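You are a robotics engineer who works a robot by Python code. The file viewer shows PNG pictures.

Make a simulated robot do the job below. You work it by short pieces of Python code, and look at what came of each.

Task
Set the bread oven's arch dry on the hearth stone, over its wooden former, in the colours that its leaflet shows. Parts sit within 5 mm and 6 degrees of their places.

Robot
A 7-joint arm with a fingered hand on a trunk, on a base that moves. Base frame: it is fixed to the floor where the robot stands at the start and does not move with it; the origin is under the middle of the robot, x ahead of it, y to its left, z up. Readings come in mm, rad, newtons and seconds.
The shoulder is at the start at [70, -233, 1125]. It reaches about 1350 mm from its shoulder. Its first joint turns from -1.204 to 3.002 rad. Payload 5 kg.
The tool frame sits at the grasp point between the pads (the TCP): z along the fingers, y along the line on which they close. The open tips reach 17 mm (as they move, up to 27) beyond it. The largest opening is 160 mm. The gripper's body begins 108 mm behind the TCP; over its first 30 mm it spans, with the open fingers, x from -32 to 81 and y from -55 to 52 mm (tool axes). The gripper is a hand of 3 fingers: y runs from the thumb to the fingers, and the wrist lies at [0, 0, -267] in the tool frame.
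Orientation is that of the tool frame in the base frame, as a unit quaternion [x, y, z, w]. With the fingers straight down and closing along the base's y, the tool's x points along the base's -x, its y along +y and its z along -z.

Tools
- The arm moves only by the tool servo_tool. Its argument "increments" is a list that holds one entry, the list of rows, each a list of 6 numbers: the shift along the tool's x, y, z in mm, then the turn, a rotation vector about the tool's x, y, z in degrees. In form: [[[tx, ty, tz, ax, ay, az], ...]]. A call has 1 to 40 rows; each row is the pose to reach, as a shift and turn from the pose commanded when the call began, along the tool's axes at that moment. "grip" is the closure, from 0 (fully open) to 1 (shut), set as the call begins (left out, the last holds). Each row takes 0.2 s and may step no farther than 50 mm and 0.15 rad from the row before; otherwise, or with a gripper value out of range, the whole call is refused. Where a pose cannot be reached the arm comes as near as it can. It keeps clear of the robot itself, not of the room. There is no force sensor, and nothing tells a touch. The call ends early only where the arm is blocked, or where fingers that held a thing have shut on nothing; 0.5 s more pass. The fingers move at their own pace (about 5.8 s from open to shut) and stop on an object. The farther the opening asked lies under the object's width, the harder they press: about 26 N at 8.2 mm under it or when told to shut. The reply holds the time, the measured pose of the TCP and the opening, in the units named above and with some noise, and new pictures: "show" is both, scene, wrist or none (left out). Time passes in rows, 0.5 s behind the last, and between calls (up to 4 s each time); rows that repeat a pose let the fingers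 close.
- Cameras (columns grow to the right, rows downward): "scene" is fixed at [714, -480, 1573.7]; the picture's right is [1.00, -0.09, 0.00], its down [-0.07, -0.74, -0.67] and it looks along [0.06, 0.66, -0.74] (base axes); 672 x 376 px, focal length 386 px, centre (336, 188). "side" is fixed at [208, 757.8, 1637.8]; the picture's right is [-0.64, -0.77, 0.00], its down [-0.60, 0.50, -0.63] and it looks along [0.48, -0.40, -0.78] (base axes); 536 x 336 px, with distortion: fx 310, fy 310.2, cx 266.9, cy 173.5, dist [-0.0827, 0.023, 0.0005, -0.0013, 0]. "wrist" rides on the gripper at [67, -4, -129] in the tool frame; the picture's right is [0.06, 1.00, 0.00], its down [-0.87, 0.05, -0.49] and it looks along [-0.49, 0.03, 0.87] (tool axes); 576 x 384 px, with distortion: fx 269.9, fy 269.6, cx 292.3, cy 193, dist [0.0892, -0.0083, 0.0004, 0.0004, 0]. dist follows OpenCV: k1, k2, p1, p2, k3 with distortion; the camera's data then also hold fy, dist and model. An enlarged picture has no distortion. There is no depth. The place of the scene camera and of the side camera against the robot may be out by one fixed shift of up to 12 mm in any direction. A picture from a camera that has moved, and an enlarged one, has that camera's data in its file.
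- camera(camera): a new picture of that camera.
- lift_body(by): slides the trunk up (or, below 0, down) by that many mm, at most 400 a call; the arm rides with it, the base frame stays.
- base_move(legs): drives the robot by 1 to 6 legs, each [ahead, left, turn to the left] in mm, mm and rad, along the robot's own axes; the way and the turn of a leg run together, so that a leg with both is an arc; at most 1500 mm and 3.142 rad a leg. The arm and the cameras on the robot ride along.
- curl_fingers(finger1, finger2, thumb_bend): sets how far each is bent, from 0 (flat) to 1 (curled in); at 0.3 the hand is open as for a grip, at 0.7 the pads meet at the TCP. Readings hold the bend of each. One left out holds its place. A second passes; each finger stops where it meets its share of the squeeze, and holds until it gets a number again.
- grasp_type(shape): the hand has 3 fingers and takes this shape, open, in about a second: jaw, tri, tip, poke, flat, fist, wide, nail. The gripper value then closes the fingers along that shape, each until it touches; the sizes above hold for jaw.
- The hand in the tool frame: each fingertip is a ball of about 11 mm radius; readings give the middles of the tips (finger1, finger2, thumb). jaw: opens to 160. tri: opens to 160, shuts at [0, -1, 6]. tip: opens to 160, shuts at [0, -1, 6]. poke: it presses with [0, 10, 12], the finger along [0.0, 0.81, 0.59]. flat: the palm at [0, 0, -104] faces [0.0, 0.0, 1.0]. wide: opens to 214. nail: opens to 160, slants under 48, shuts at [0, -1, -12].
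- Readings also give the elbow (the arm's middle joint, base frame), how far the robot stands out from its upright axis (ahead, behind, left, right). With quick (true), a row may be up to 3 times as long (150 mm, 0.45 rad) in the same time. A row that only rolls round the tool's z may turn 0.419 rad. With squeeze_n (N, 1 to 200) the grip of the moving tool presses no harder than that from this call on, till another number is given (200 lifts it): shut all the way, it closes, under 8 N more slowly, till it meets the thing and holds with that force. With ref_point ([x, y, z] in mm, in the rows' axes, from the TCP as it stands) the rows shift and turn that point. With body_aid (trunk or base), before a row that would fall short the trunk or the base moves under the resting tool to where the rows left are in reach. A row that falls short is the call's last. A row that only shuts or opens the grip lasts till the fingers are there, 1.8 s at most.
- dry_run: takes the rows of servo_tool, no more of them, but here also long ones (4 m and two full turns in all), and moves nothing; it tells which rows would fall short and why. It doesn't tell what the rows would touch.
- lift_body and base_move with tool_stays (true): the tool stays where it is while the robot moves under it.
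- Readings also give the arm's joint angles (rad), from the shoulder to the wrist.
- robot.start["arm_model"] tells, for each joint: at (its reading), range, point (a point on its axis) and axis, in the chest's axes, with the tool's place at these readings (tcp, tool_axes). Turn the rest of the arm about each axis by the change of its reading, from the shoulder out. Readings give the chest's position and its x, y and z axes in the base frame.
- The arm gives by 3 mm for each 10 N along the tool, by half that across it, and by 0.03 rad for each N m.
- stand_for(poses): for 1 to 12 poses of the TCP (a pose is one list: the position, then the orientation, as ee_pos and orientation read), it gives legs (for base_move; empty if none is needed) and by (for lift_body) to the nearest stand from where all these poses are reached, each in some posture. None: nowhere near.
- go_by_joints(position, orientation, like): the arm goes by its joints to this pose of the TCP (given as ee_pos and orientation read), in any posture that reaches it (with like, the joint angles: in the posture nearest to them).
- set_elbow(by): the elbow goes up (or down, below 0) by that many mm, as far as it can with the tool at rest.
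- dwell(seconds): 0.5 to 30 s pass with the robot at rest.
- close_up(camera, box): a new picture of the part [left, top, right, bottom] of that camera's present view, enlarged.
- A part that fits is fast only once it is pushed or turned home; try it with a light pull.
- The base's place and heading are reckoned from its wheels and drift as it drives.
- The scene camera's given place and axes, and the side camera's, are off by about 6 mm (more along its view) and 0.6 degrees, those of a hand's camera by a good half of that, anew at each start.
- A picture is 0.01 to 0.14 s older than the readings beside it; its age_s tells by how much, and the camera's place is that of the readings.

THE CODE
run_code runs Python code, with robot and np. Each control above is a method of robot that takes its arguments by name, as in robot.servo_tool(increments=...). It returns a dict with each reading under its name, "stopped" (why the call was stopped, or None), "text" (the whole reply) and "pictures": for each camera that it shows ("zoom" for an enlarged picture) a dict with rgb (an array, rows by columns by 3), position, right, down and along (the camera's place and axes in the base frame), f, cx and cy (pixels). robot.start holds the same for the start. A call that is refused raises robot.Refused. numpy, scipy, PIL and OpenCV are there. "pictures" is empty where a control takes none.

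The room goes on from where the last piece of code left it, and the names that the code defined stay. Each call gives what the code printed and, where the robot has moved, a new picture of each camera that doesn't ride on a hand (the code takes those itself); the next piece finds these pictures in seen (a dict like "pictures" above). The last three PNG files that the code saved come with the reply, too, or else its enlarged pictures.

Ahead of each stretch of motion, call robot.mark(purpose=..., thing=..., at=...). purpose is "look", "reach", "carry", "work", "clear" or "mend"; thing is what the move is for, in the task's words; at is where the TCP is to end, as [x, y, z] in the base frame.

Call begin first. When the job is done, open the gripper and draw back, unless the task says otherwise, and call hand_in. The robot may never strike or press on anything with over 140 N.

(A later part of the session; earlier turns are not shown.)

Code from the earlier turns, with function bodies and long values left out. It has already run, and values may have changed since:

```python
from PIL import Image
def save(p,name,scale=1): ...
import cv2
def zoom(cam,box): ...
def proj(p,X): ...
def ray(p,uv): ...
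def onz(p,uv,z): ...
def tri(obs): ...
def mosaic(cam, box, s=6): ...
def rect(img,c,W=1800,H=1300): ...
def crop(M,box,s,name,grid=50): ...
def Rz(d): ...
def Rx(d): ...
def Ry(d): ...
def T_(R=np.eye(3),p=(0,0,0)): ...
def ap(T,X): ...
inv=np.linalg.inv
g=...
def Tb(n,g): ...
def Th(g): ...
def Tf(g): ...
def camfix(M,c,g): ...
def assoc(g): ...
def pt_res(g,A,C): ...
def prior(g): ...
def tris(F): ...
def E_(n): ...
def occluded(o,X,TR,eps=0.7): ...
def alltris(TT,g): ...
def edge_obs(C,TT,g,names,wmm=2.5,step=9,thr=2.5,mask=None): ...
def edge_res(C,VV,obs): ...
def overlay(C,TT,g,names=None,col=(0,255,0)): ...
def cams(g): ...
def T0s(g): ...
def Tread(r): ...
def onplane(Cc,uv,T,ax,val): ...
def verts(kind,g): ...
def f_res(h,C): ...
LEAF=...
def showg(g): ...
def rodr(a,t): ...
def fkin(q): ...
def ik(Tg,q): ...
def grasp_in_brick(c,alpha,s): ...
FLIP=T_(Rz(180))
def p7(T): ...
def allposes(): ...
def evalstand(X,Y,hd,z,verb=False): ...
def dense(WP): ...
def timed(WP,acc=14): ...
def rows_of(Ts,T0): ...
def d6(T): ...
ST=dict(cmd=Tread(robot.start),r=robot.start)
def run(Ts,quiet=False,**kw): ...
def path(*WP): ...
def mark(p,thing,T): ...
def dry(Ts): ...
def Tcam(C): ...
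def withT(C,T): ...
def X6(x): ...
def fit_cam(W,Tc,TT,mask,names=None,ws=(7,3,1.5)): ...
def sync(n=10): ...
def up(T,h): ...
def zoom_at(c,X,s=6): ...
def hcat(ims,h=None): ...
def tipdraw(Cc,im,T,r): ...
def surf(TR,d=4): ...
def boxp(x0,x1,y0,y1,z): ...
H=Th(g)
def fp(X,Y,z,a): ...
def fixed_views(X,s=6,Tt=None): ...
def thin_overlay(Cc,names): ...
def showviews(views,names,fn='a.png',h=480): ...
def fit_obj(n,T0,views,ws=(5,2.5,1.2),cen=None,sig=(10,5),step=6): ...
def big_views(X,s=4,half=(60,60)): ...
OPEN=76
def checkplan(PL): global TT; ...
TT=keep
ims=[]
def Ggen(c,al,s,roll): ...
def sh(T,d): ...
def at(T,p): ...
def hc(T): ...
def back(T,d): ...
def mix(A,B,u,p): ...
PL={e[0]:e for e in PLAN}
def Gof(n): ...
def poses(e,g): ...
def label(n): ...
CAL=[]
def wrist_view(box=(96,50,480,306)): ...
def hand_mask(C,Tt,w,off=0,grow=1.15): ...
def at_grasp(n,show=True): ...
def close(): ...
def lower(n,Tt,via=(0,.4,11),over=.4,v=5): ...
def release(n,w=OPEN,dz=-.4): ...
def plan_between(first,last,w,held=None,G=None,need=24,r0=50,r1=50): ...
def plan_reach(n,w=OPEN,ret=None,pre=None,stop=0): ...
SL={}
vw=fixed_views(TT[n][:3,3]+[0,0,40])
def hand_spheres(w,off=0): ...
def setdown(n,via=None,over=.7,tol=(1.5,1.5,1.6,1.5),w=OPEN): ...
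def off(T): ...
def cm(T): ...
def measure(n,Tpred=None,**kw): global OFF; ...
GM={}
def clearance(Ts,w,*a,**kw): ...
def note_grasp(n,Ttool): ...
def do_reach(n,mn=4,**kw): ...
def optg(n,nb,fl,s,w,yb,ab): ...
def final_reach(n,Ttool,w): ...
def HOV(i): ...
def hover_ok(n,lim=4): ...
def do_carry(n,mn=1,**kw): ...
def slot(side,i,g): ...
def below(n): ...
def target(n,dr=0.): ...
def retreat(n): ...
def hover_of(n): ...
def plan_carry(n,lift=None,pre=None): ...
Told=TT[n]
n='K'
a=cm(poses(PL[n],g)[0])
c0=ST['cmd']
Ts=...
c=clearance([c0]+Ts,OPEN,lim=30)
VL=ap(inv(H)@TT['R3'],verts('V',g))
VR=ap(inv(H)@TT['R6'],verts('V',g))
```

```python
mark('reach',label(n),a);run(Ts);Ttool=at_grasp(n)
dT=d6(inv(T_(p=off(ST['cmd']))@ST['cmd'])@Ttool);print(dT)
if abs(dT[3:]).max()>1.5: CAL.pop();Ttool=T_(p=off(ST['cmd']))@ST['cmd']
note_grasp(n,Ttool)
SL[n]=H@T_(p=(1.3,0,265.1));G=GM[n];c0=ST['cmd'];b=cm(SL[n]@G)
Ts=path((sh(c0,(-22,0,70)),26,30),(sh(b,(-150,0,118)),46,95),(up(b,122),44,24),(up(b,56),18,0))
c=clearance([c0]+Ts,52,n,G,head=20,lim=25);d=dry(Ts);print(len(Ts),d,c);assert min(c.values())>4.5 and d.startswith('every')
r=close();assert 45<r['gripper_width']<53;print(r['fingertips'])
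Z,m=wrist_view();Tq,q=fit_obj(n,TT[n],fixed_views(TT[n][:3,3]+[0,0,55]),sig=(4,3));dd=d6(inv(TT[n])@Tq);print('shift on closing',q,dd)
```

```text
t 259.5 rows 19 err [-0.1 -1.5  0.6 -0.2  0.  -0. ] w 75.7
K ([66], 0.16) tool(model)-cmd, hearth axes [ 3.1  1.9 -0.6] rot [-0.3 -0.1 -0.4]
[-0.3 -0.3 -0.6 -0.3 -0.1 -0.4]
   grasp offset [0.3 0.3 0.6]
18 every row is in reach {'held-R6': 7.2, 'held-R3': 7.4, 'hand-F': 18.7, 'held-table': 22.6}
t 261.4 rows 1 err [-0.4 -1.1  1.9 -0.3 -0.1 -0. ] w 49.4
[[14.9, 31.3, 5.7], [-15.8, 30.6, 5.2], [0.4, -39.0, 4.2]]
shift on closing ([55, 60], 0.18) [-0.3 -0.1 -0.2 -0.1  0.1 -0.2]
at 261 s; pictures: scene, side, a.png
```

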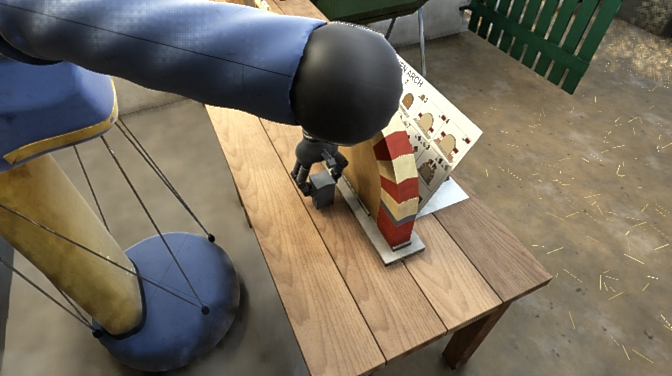

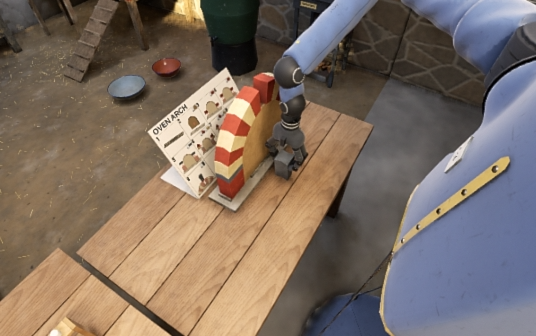

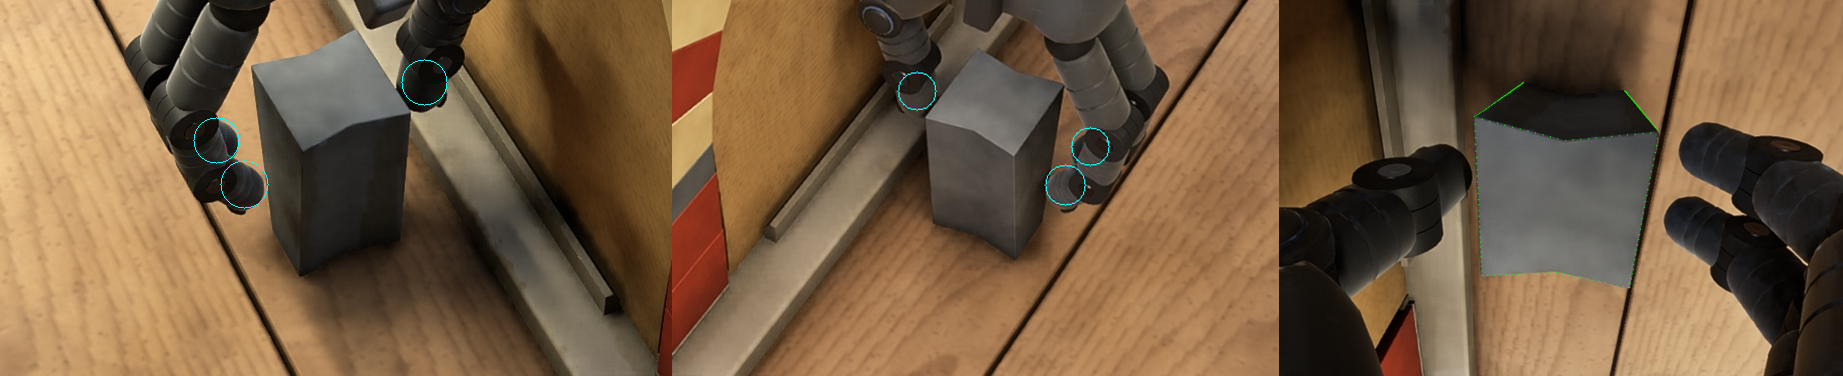

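```python
mark('carry',label(n),b);r=run(Ts);print(r['fingertips']);measure(n);print(d6(inv(SL[n])@TT[n]))
```

```text
t 265.5 rows 18 err [ 0.7  0.4  0.2  0.1  0.  -0.1] w 49.4
[[14.6, 31.6, 6.0], [-15.8, 30.6, 5.2], [0.4, -39.0, 4.2]]
K edges [66, 72, 62, 39] res 0.19 vs pred [-0.8  0.7  0.8  0.3 -0.6  0.1] hand [-0.6  0.9  0.2 -0.  -0.1 -0.3] 
   in slot frame [ 1.1  0.9 57.3  0.3 -0.6  0.1]
[-0.2  0.9 57.   0.3 -0.6  0.1]
at 265 s; pictures: scene, side, b.png
```

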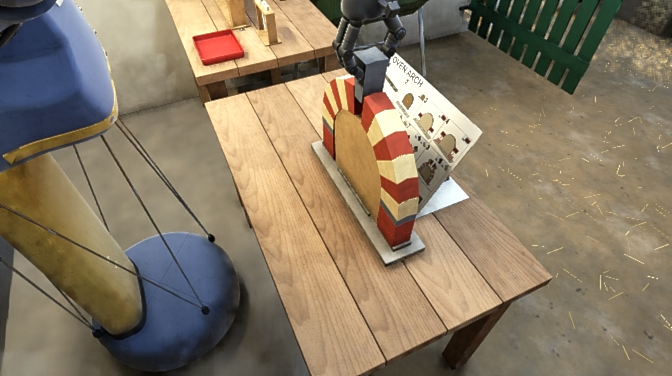

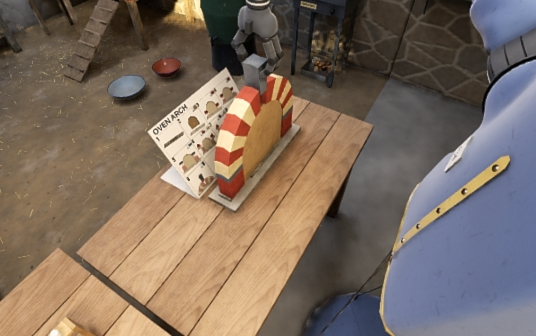

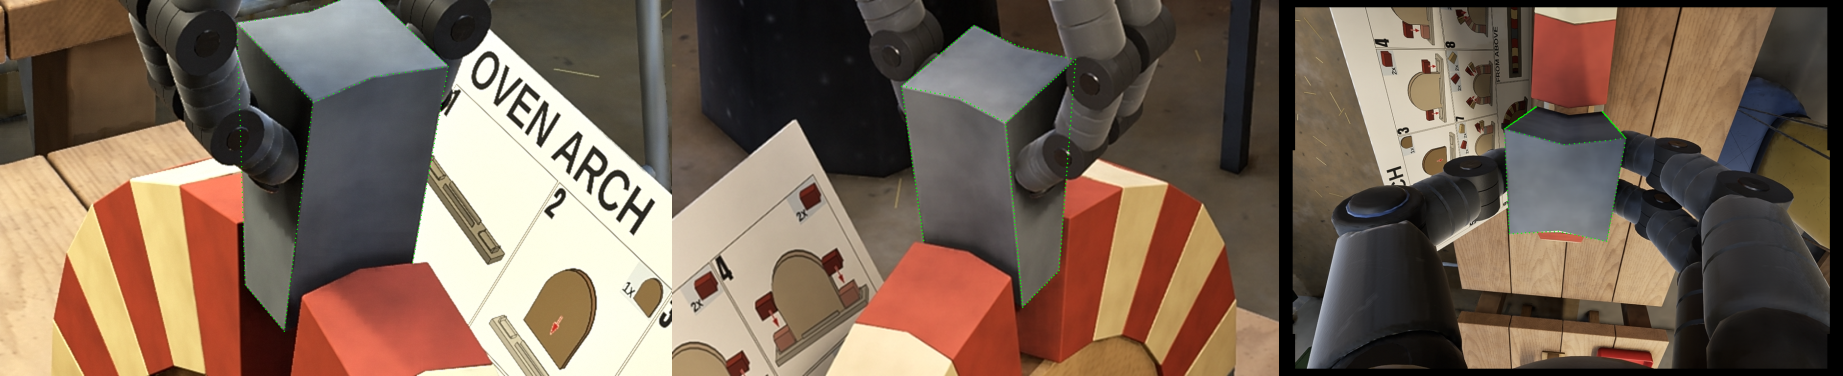

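```python
Dl=lambda T:T@inv(TT[n])@ST['cmd']
Te=Dl(up(SL[n],-1.0));Ts=path((Dl(up(SL[n],40)),14,5),(Dl(up(SL[n],14)),14,0),(Te,4.5,0))
mark('carry',label(n),Te);run(Ts);measure(n,SL[n],ws=(4,2,1.1));print(d6(inv(SL[n])@TT[n]))
```

```text
t 267.3 rows 8 err [-0.2 -0.8 -0.9 -0.  -0.1  0.1] w 49.4
K edges [58, 52, 31, 53] res 0.16 vs pred [ 0.2 -0.2 -0.2  0.2  0.3 -0.2] hand [-0.   0.4 -1.1 -0.3 -0.5 -0.1] 
   in slot frame [ 1.3 -0.   0.1  0.2  0.3 -0.2]
[-0.  -0.  -0.2  0.2  0.3 -0.2]
at 267 s; pictures: scene, side, b.png
```

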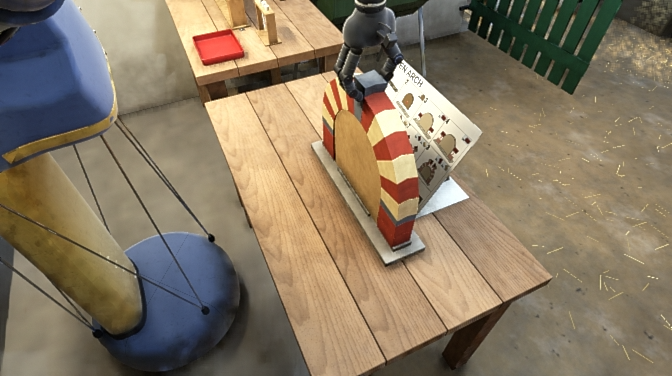

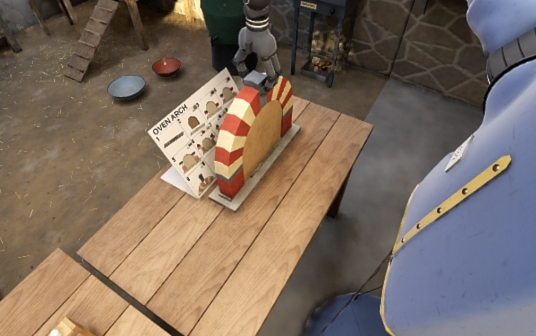

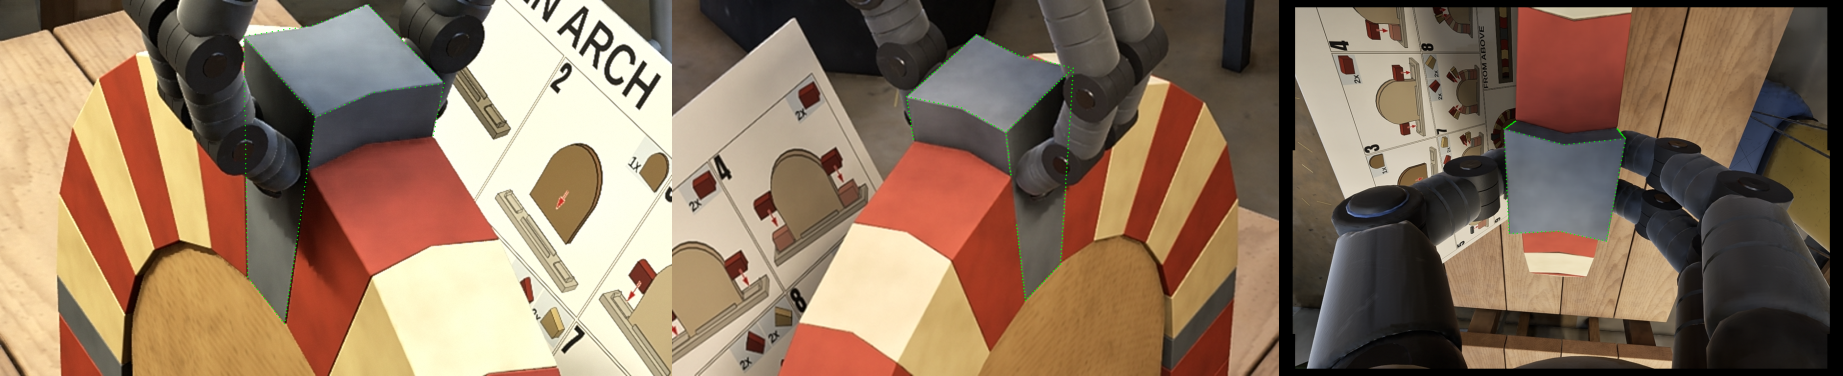

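```python
c0=ST['cmd'];Tend=T_(Rz(0)@c0[:3,:3],ap(H,(-215,40,425)))
Ts=path((up(c0,72),28,25),(Tend,44,0));d=dry(Ts);c=clearance([c0]+Ts,88,lim=20);print(d,c);assert d.startswith('every')
mark('clear',label(n),Tend);run([c0],grip=1-88/160);r=run(Ts,grip=0.);print(r['text'])
vw=big_views(ap(H,(0,0,175)),6,(85,100))
for m_ in sorted(PL,key=lambda m:(PL[m][2],PL[m][1])):
    Tq,q=fit_obj(m_,TT[m_],vw,ws=(3,1.5,1.1),sig=(3,1.5));print(PL[m_][1:3],label(m_),q,d6(inv(slot(PL[m_][1],PL[m_][2],g))@Tq))
Tq,q=fit_obj('F',TT['F'],vw,ws=(2,1.1));print('former',q,d6(inv(H)@Tq@FLIP))
ims=[]
for Z,m in vw:
    im=Z['rgb'].copy()
    for u in proj(Z,LEAF): cv2.circle(im,(int(u[0]),int(u[1])),6,(0,255,0),1)
    ims.append(im)
Image.fromarray(hcat(ims,1000)).save('final.png')
```

```text
would fall short: row 11 (row 11: joint 3, 4 at its end (1 is at the shoulder); short by 6.0 mm and 0.017 rad; the last pose is in reach with the trunk moved by -50.0 mm; with body_aid the robot looks for a place from which the rows are in reach) {'hand-K': 15.0}
Traceback (most recent call last):
  File "code69", line 2, in <module>
    Ts=path((up(c0,72),28,25),(Tend,44,0));d=dry(Ts);c=clearance([c0]+Ts,88,lim=20);print(d,c);assert d.startswith('every')
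                                                                                                      ~~~~~~~~~~~~^^^^^^^^^
AssertionError
at 267 s; pictures: scene, side
```

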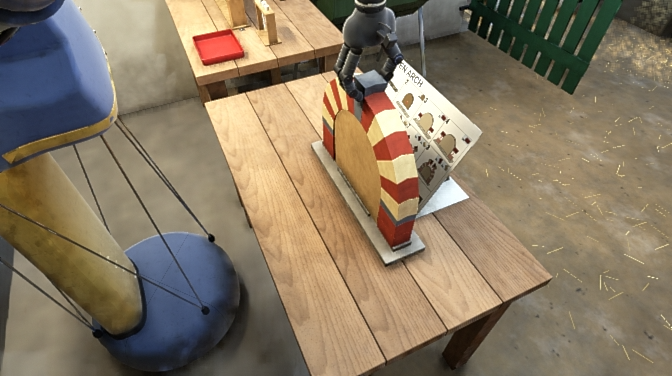

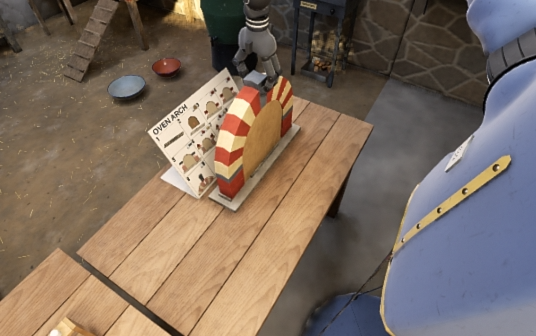

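```python
Tend=T_(c0[:3,:3],ap(H,(-160,60,460)))
Ts=path((up(c0,78),28,25),(Tend,44,0));d=dry(Ts);c=clearance([c0]+Ts,88,lim=20);print(d,c);assert d.startswith('every')
mark('clear',label(n),Tend);run([c0],grip=1-88/160);r=run(Ts,grip=0.);print(r['ee_pos'],r['gripper_width'])
vw=big_views(ap(H,(0,0,175)),6,(85,100))
for m_ in sorted(PL,key=lambda m:(PL[m][2],PL[m][1])):
    Tq,q=fit_obj(m_,TT[m_],vw,ws=(3,1.5,1.1),sig=(3,1.5));print(PL[m_][1:3],label(m_),q,d6(inv(slot(PL[m_][1],PL[m_][2],g))@Tq))
Tq,q=fit_obj('F',TT['F'],vw,ws=(2,1.1));print('former',q,d6(inv(H)@Tq@FLIP))
ims=[]
for Z,m in vw:
    im=Z['rgb'].copy()
    for u in proj(Z,LEAF): cv2.circle(im,(int(u[0]),int(u[1])),6,(0,255,0),1)
    ims.append(im)
Image.fromarray(hcat(ims,1000)).save('final.png')
```

```text
every row is in reach {'hand-K': 15.0}
t 268.5 rows 1 err [ 0.3  0.1  0.7  0.1 -0.  -0. ] w 87.9
t 270.9 rows 10 err [ 0.9 -1.8  0.   0.1 -0.   0.3] w 158.8
[690.7, 271.0, 1176.3] 158.8
('L', 0) red jamb brick ([41, 47], 0.08) [ 0.3 -0.9  1.9 -0.4  0.3 -0.2]
('R', 0) red jamb brick ([49, 39], 0.08) [-0.1  0.4  1.4  0.1 -0.4 -0.3]
('L', 1) red jamb brick ([41, 47], 0.06) [ 0.2 -0.3  2.4 -0.4  0.3 -0.1]
('R', 1) red jamb brick ([55, 41], 0.09) [-0.1  0.3  1.7 -0.4 -0.3 -0.2]
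('L', 2) grey impost ([32, 43], 0.14) [ 0.5  1.3  1.5 -0.4 -0.  -0.1]
('R', 2) grey impost ([35, 25], 0.14) [-0.2  0.8  1.1 -0.6 -0.5 -0.3]
('L', 3) cream arch brick ([39, 55], 0.16) [0.3 1.  0.4 0.4 0.6 0.1]
('R', 3) cream arch brick ([55, 39], 0.19) [ 0.1  1.2  0.3  0.6 -0.8 -0.5]
('L', 4) red arch brick ([39, 55], 0.18) [ 0.6  0.3  0.8  0.2 -0.1 -0.2]
('R', 4) red arch brick ([55, 39], 0.19) [-0.5  0.7  0.5  0.4 -0.3 -0.4]
('L', 5) cream arch brick ([37, 58], 0.14) [ 0.5  0.5 -0.1  0.4  0.6  0.3]
('R', 5) cream arch brick ([58, 40], 0.16) [-0.7  0.5 -0.1  0.4 -0.5 -0.4]
('L', 6) red arch brick ([39, 55], 0.09) [ 0.9 -0.4  0.4  0.2 -0.   0.1]
('R', 6) red arch brick ([55, 46], 0.14) [-0.8 -0.1  0.5  0.1 -0.2 -0.1]
('L', 7) cream arch brick ([46, 54], 0.14) [ 0.9 -0.3 -0.   0.4  0.3  0.4]
('R', 7) cream arch brick ([54, 29], 0.17) [-1.2 -0.2 -0.   0.1 -0.6 -0.3]
('L', 8) red arch brick ([39, 50], 0.13) [ 1.2 -0.6  0.3  0.3  0.2  0.4]
('R', 8) red arch brick ([53, 34], 0.09) [-1.6 -0.4  0.1  0.1  0.  -0.3]
('L', 9) grey keystone ([77, 72], 0.11) [ 1.4 -0.1 -0.1 -0.  -0.  -0.2]
former ([89, 100], 0.16) [0.5 0.1 1.2 0.1 0.  0.1]
at 271 s; pictures: scene, side, final.png
```

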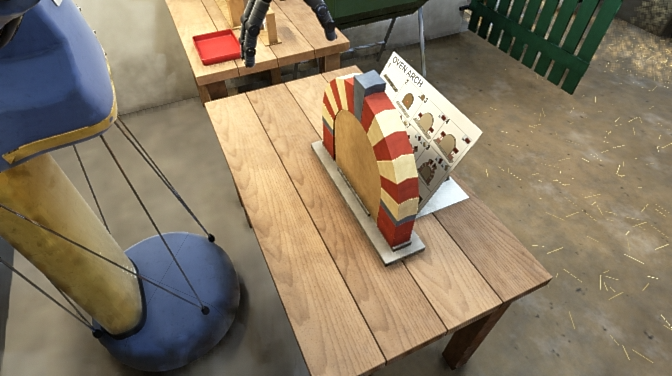

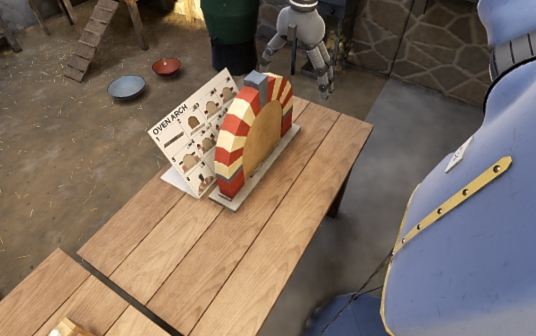

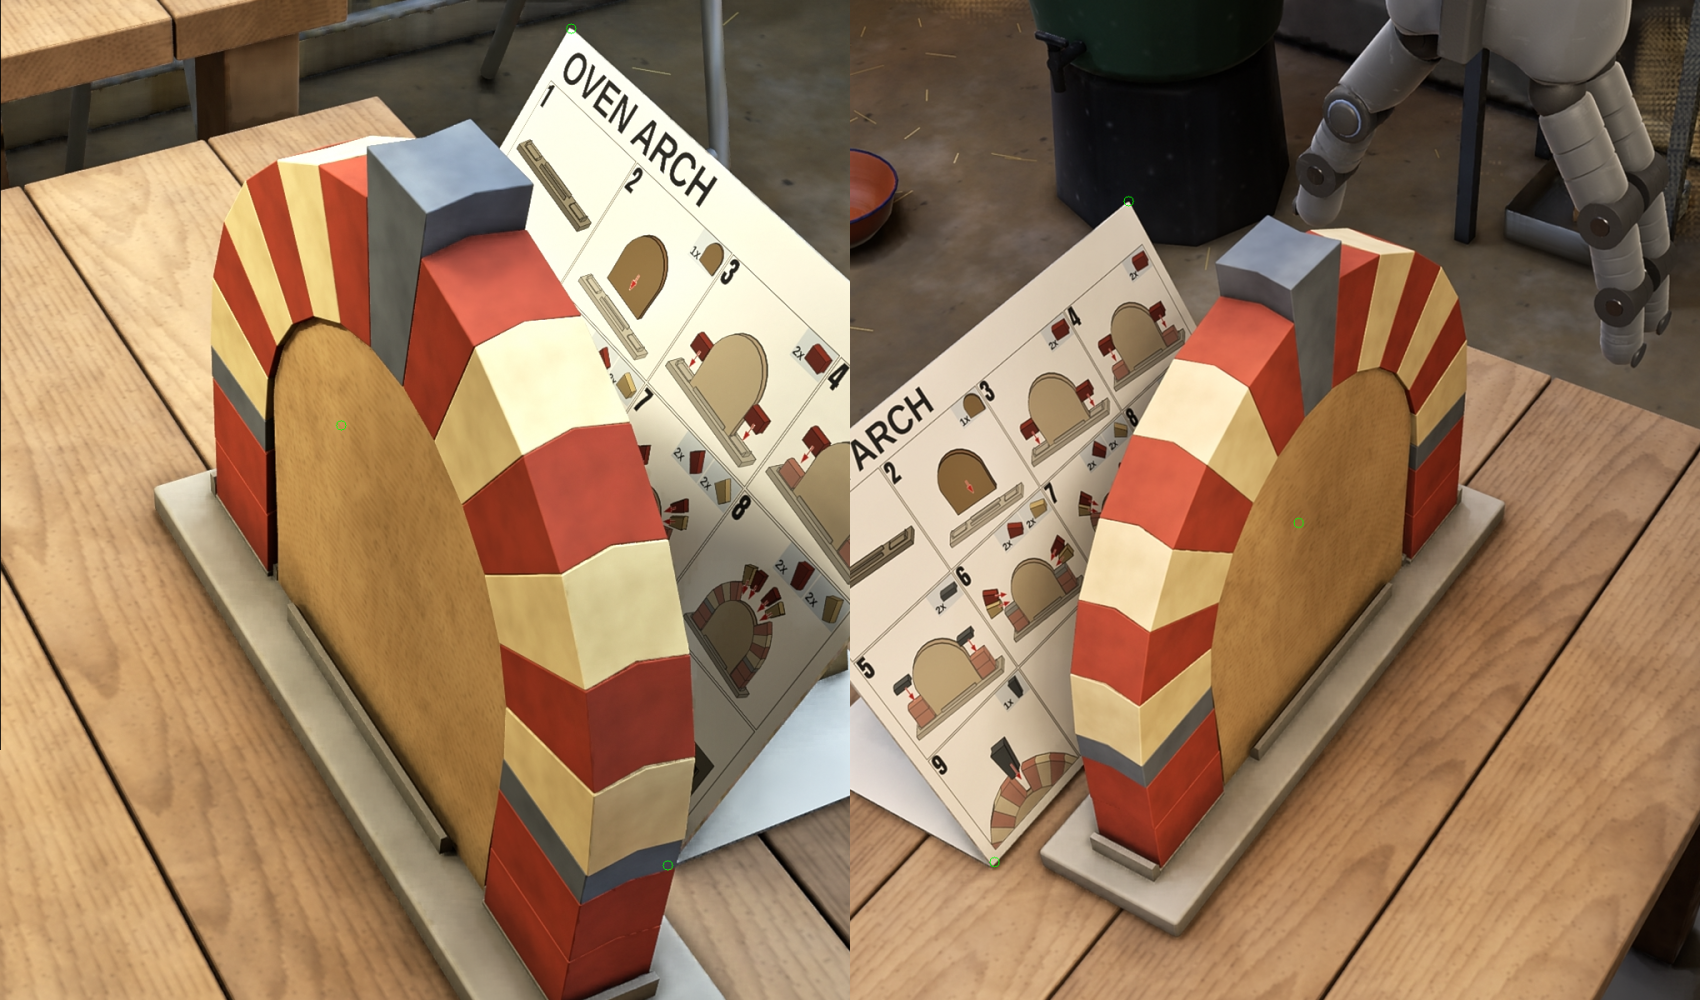

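Request:
hand_in()

```text
Handed in.
```

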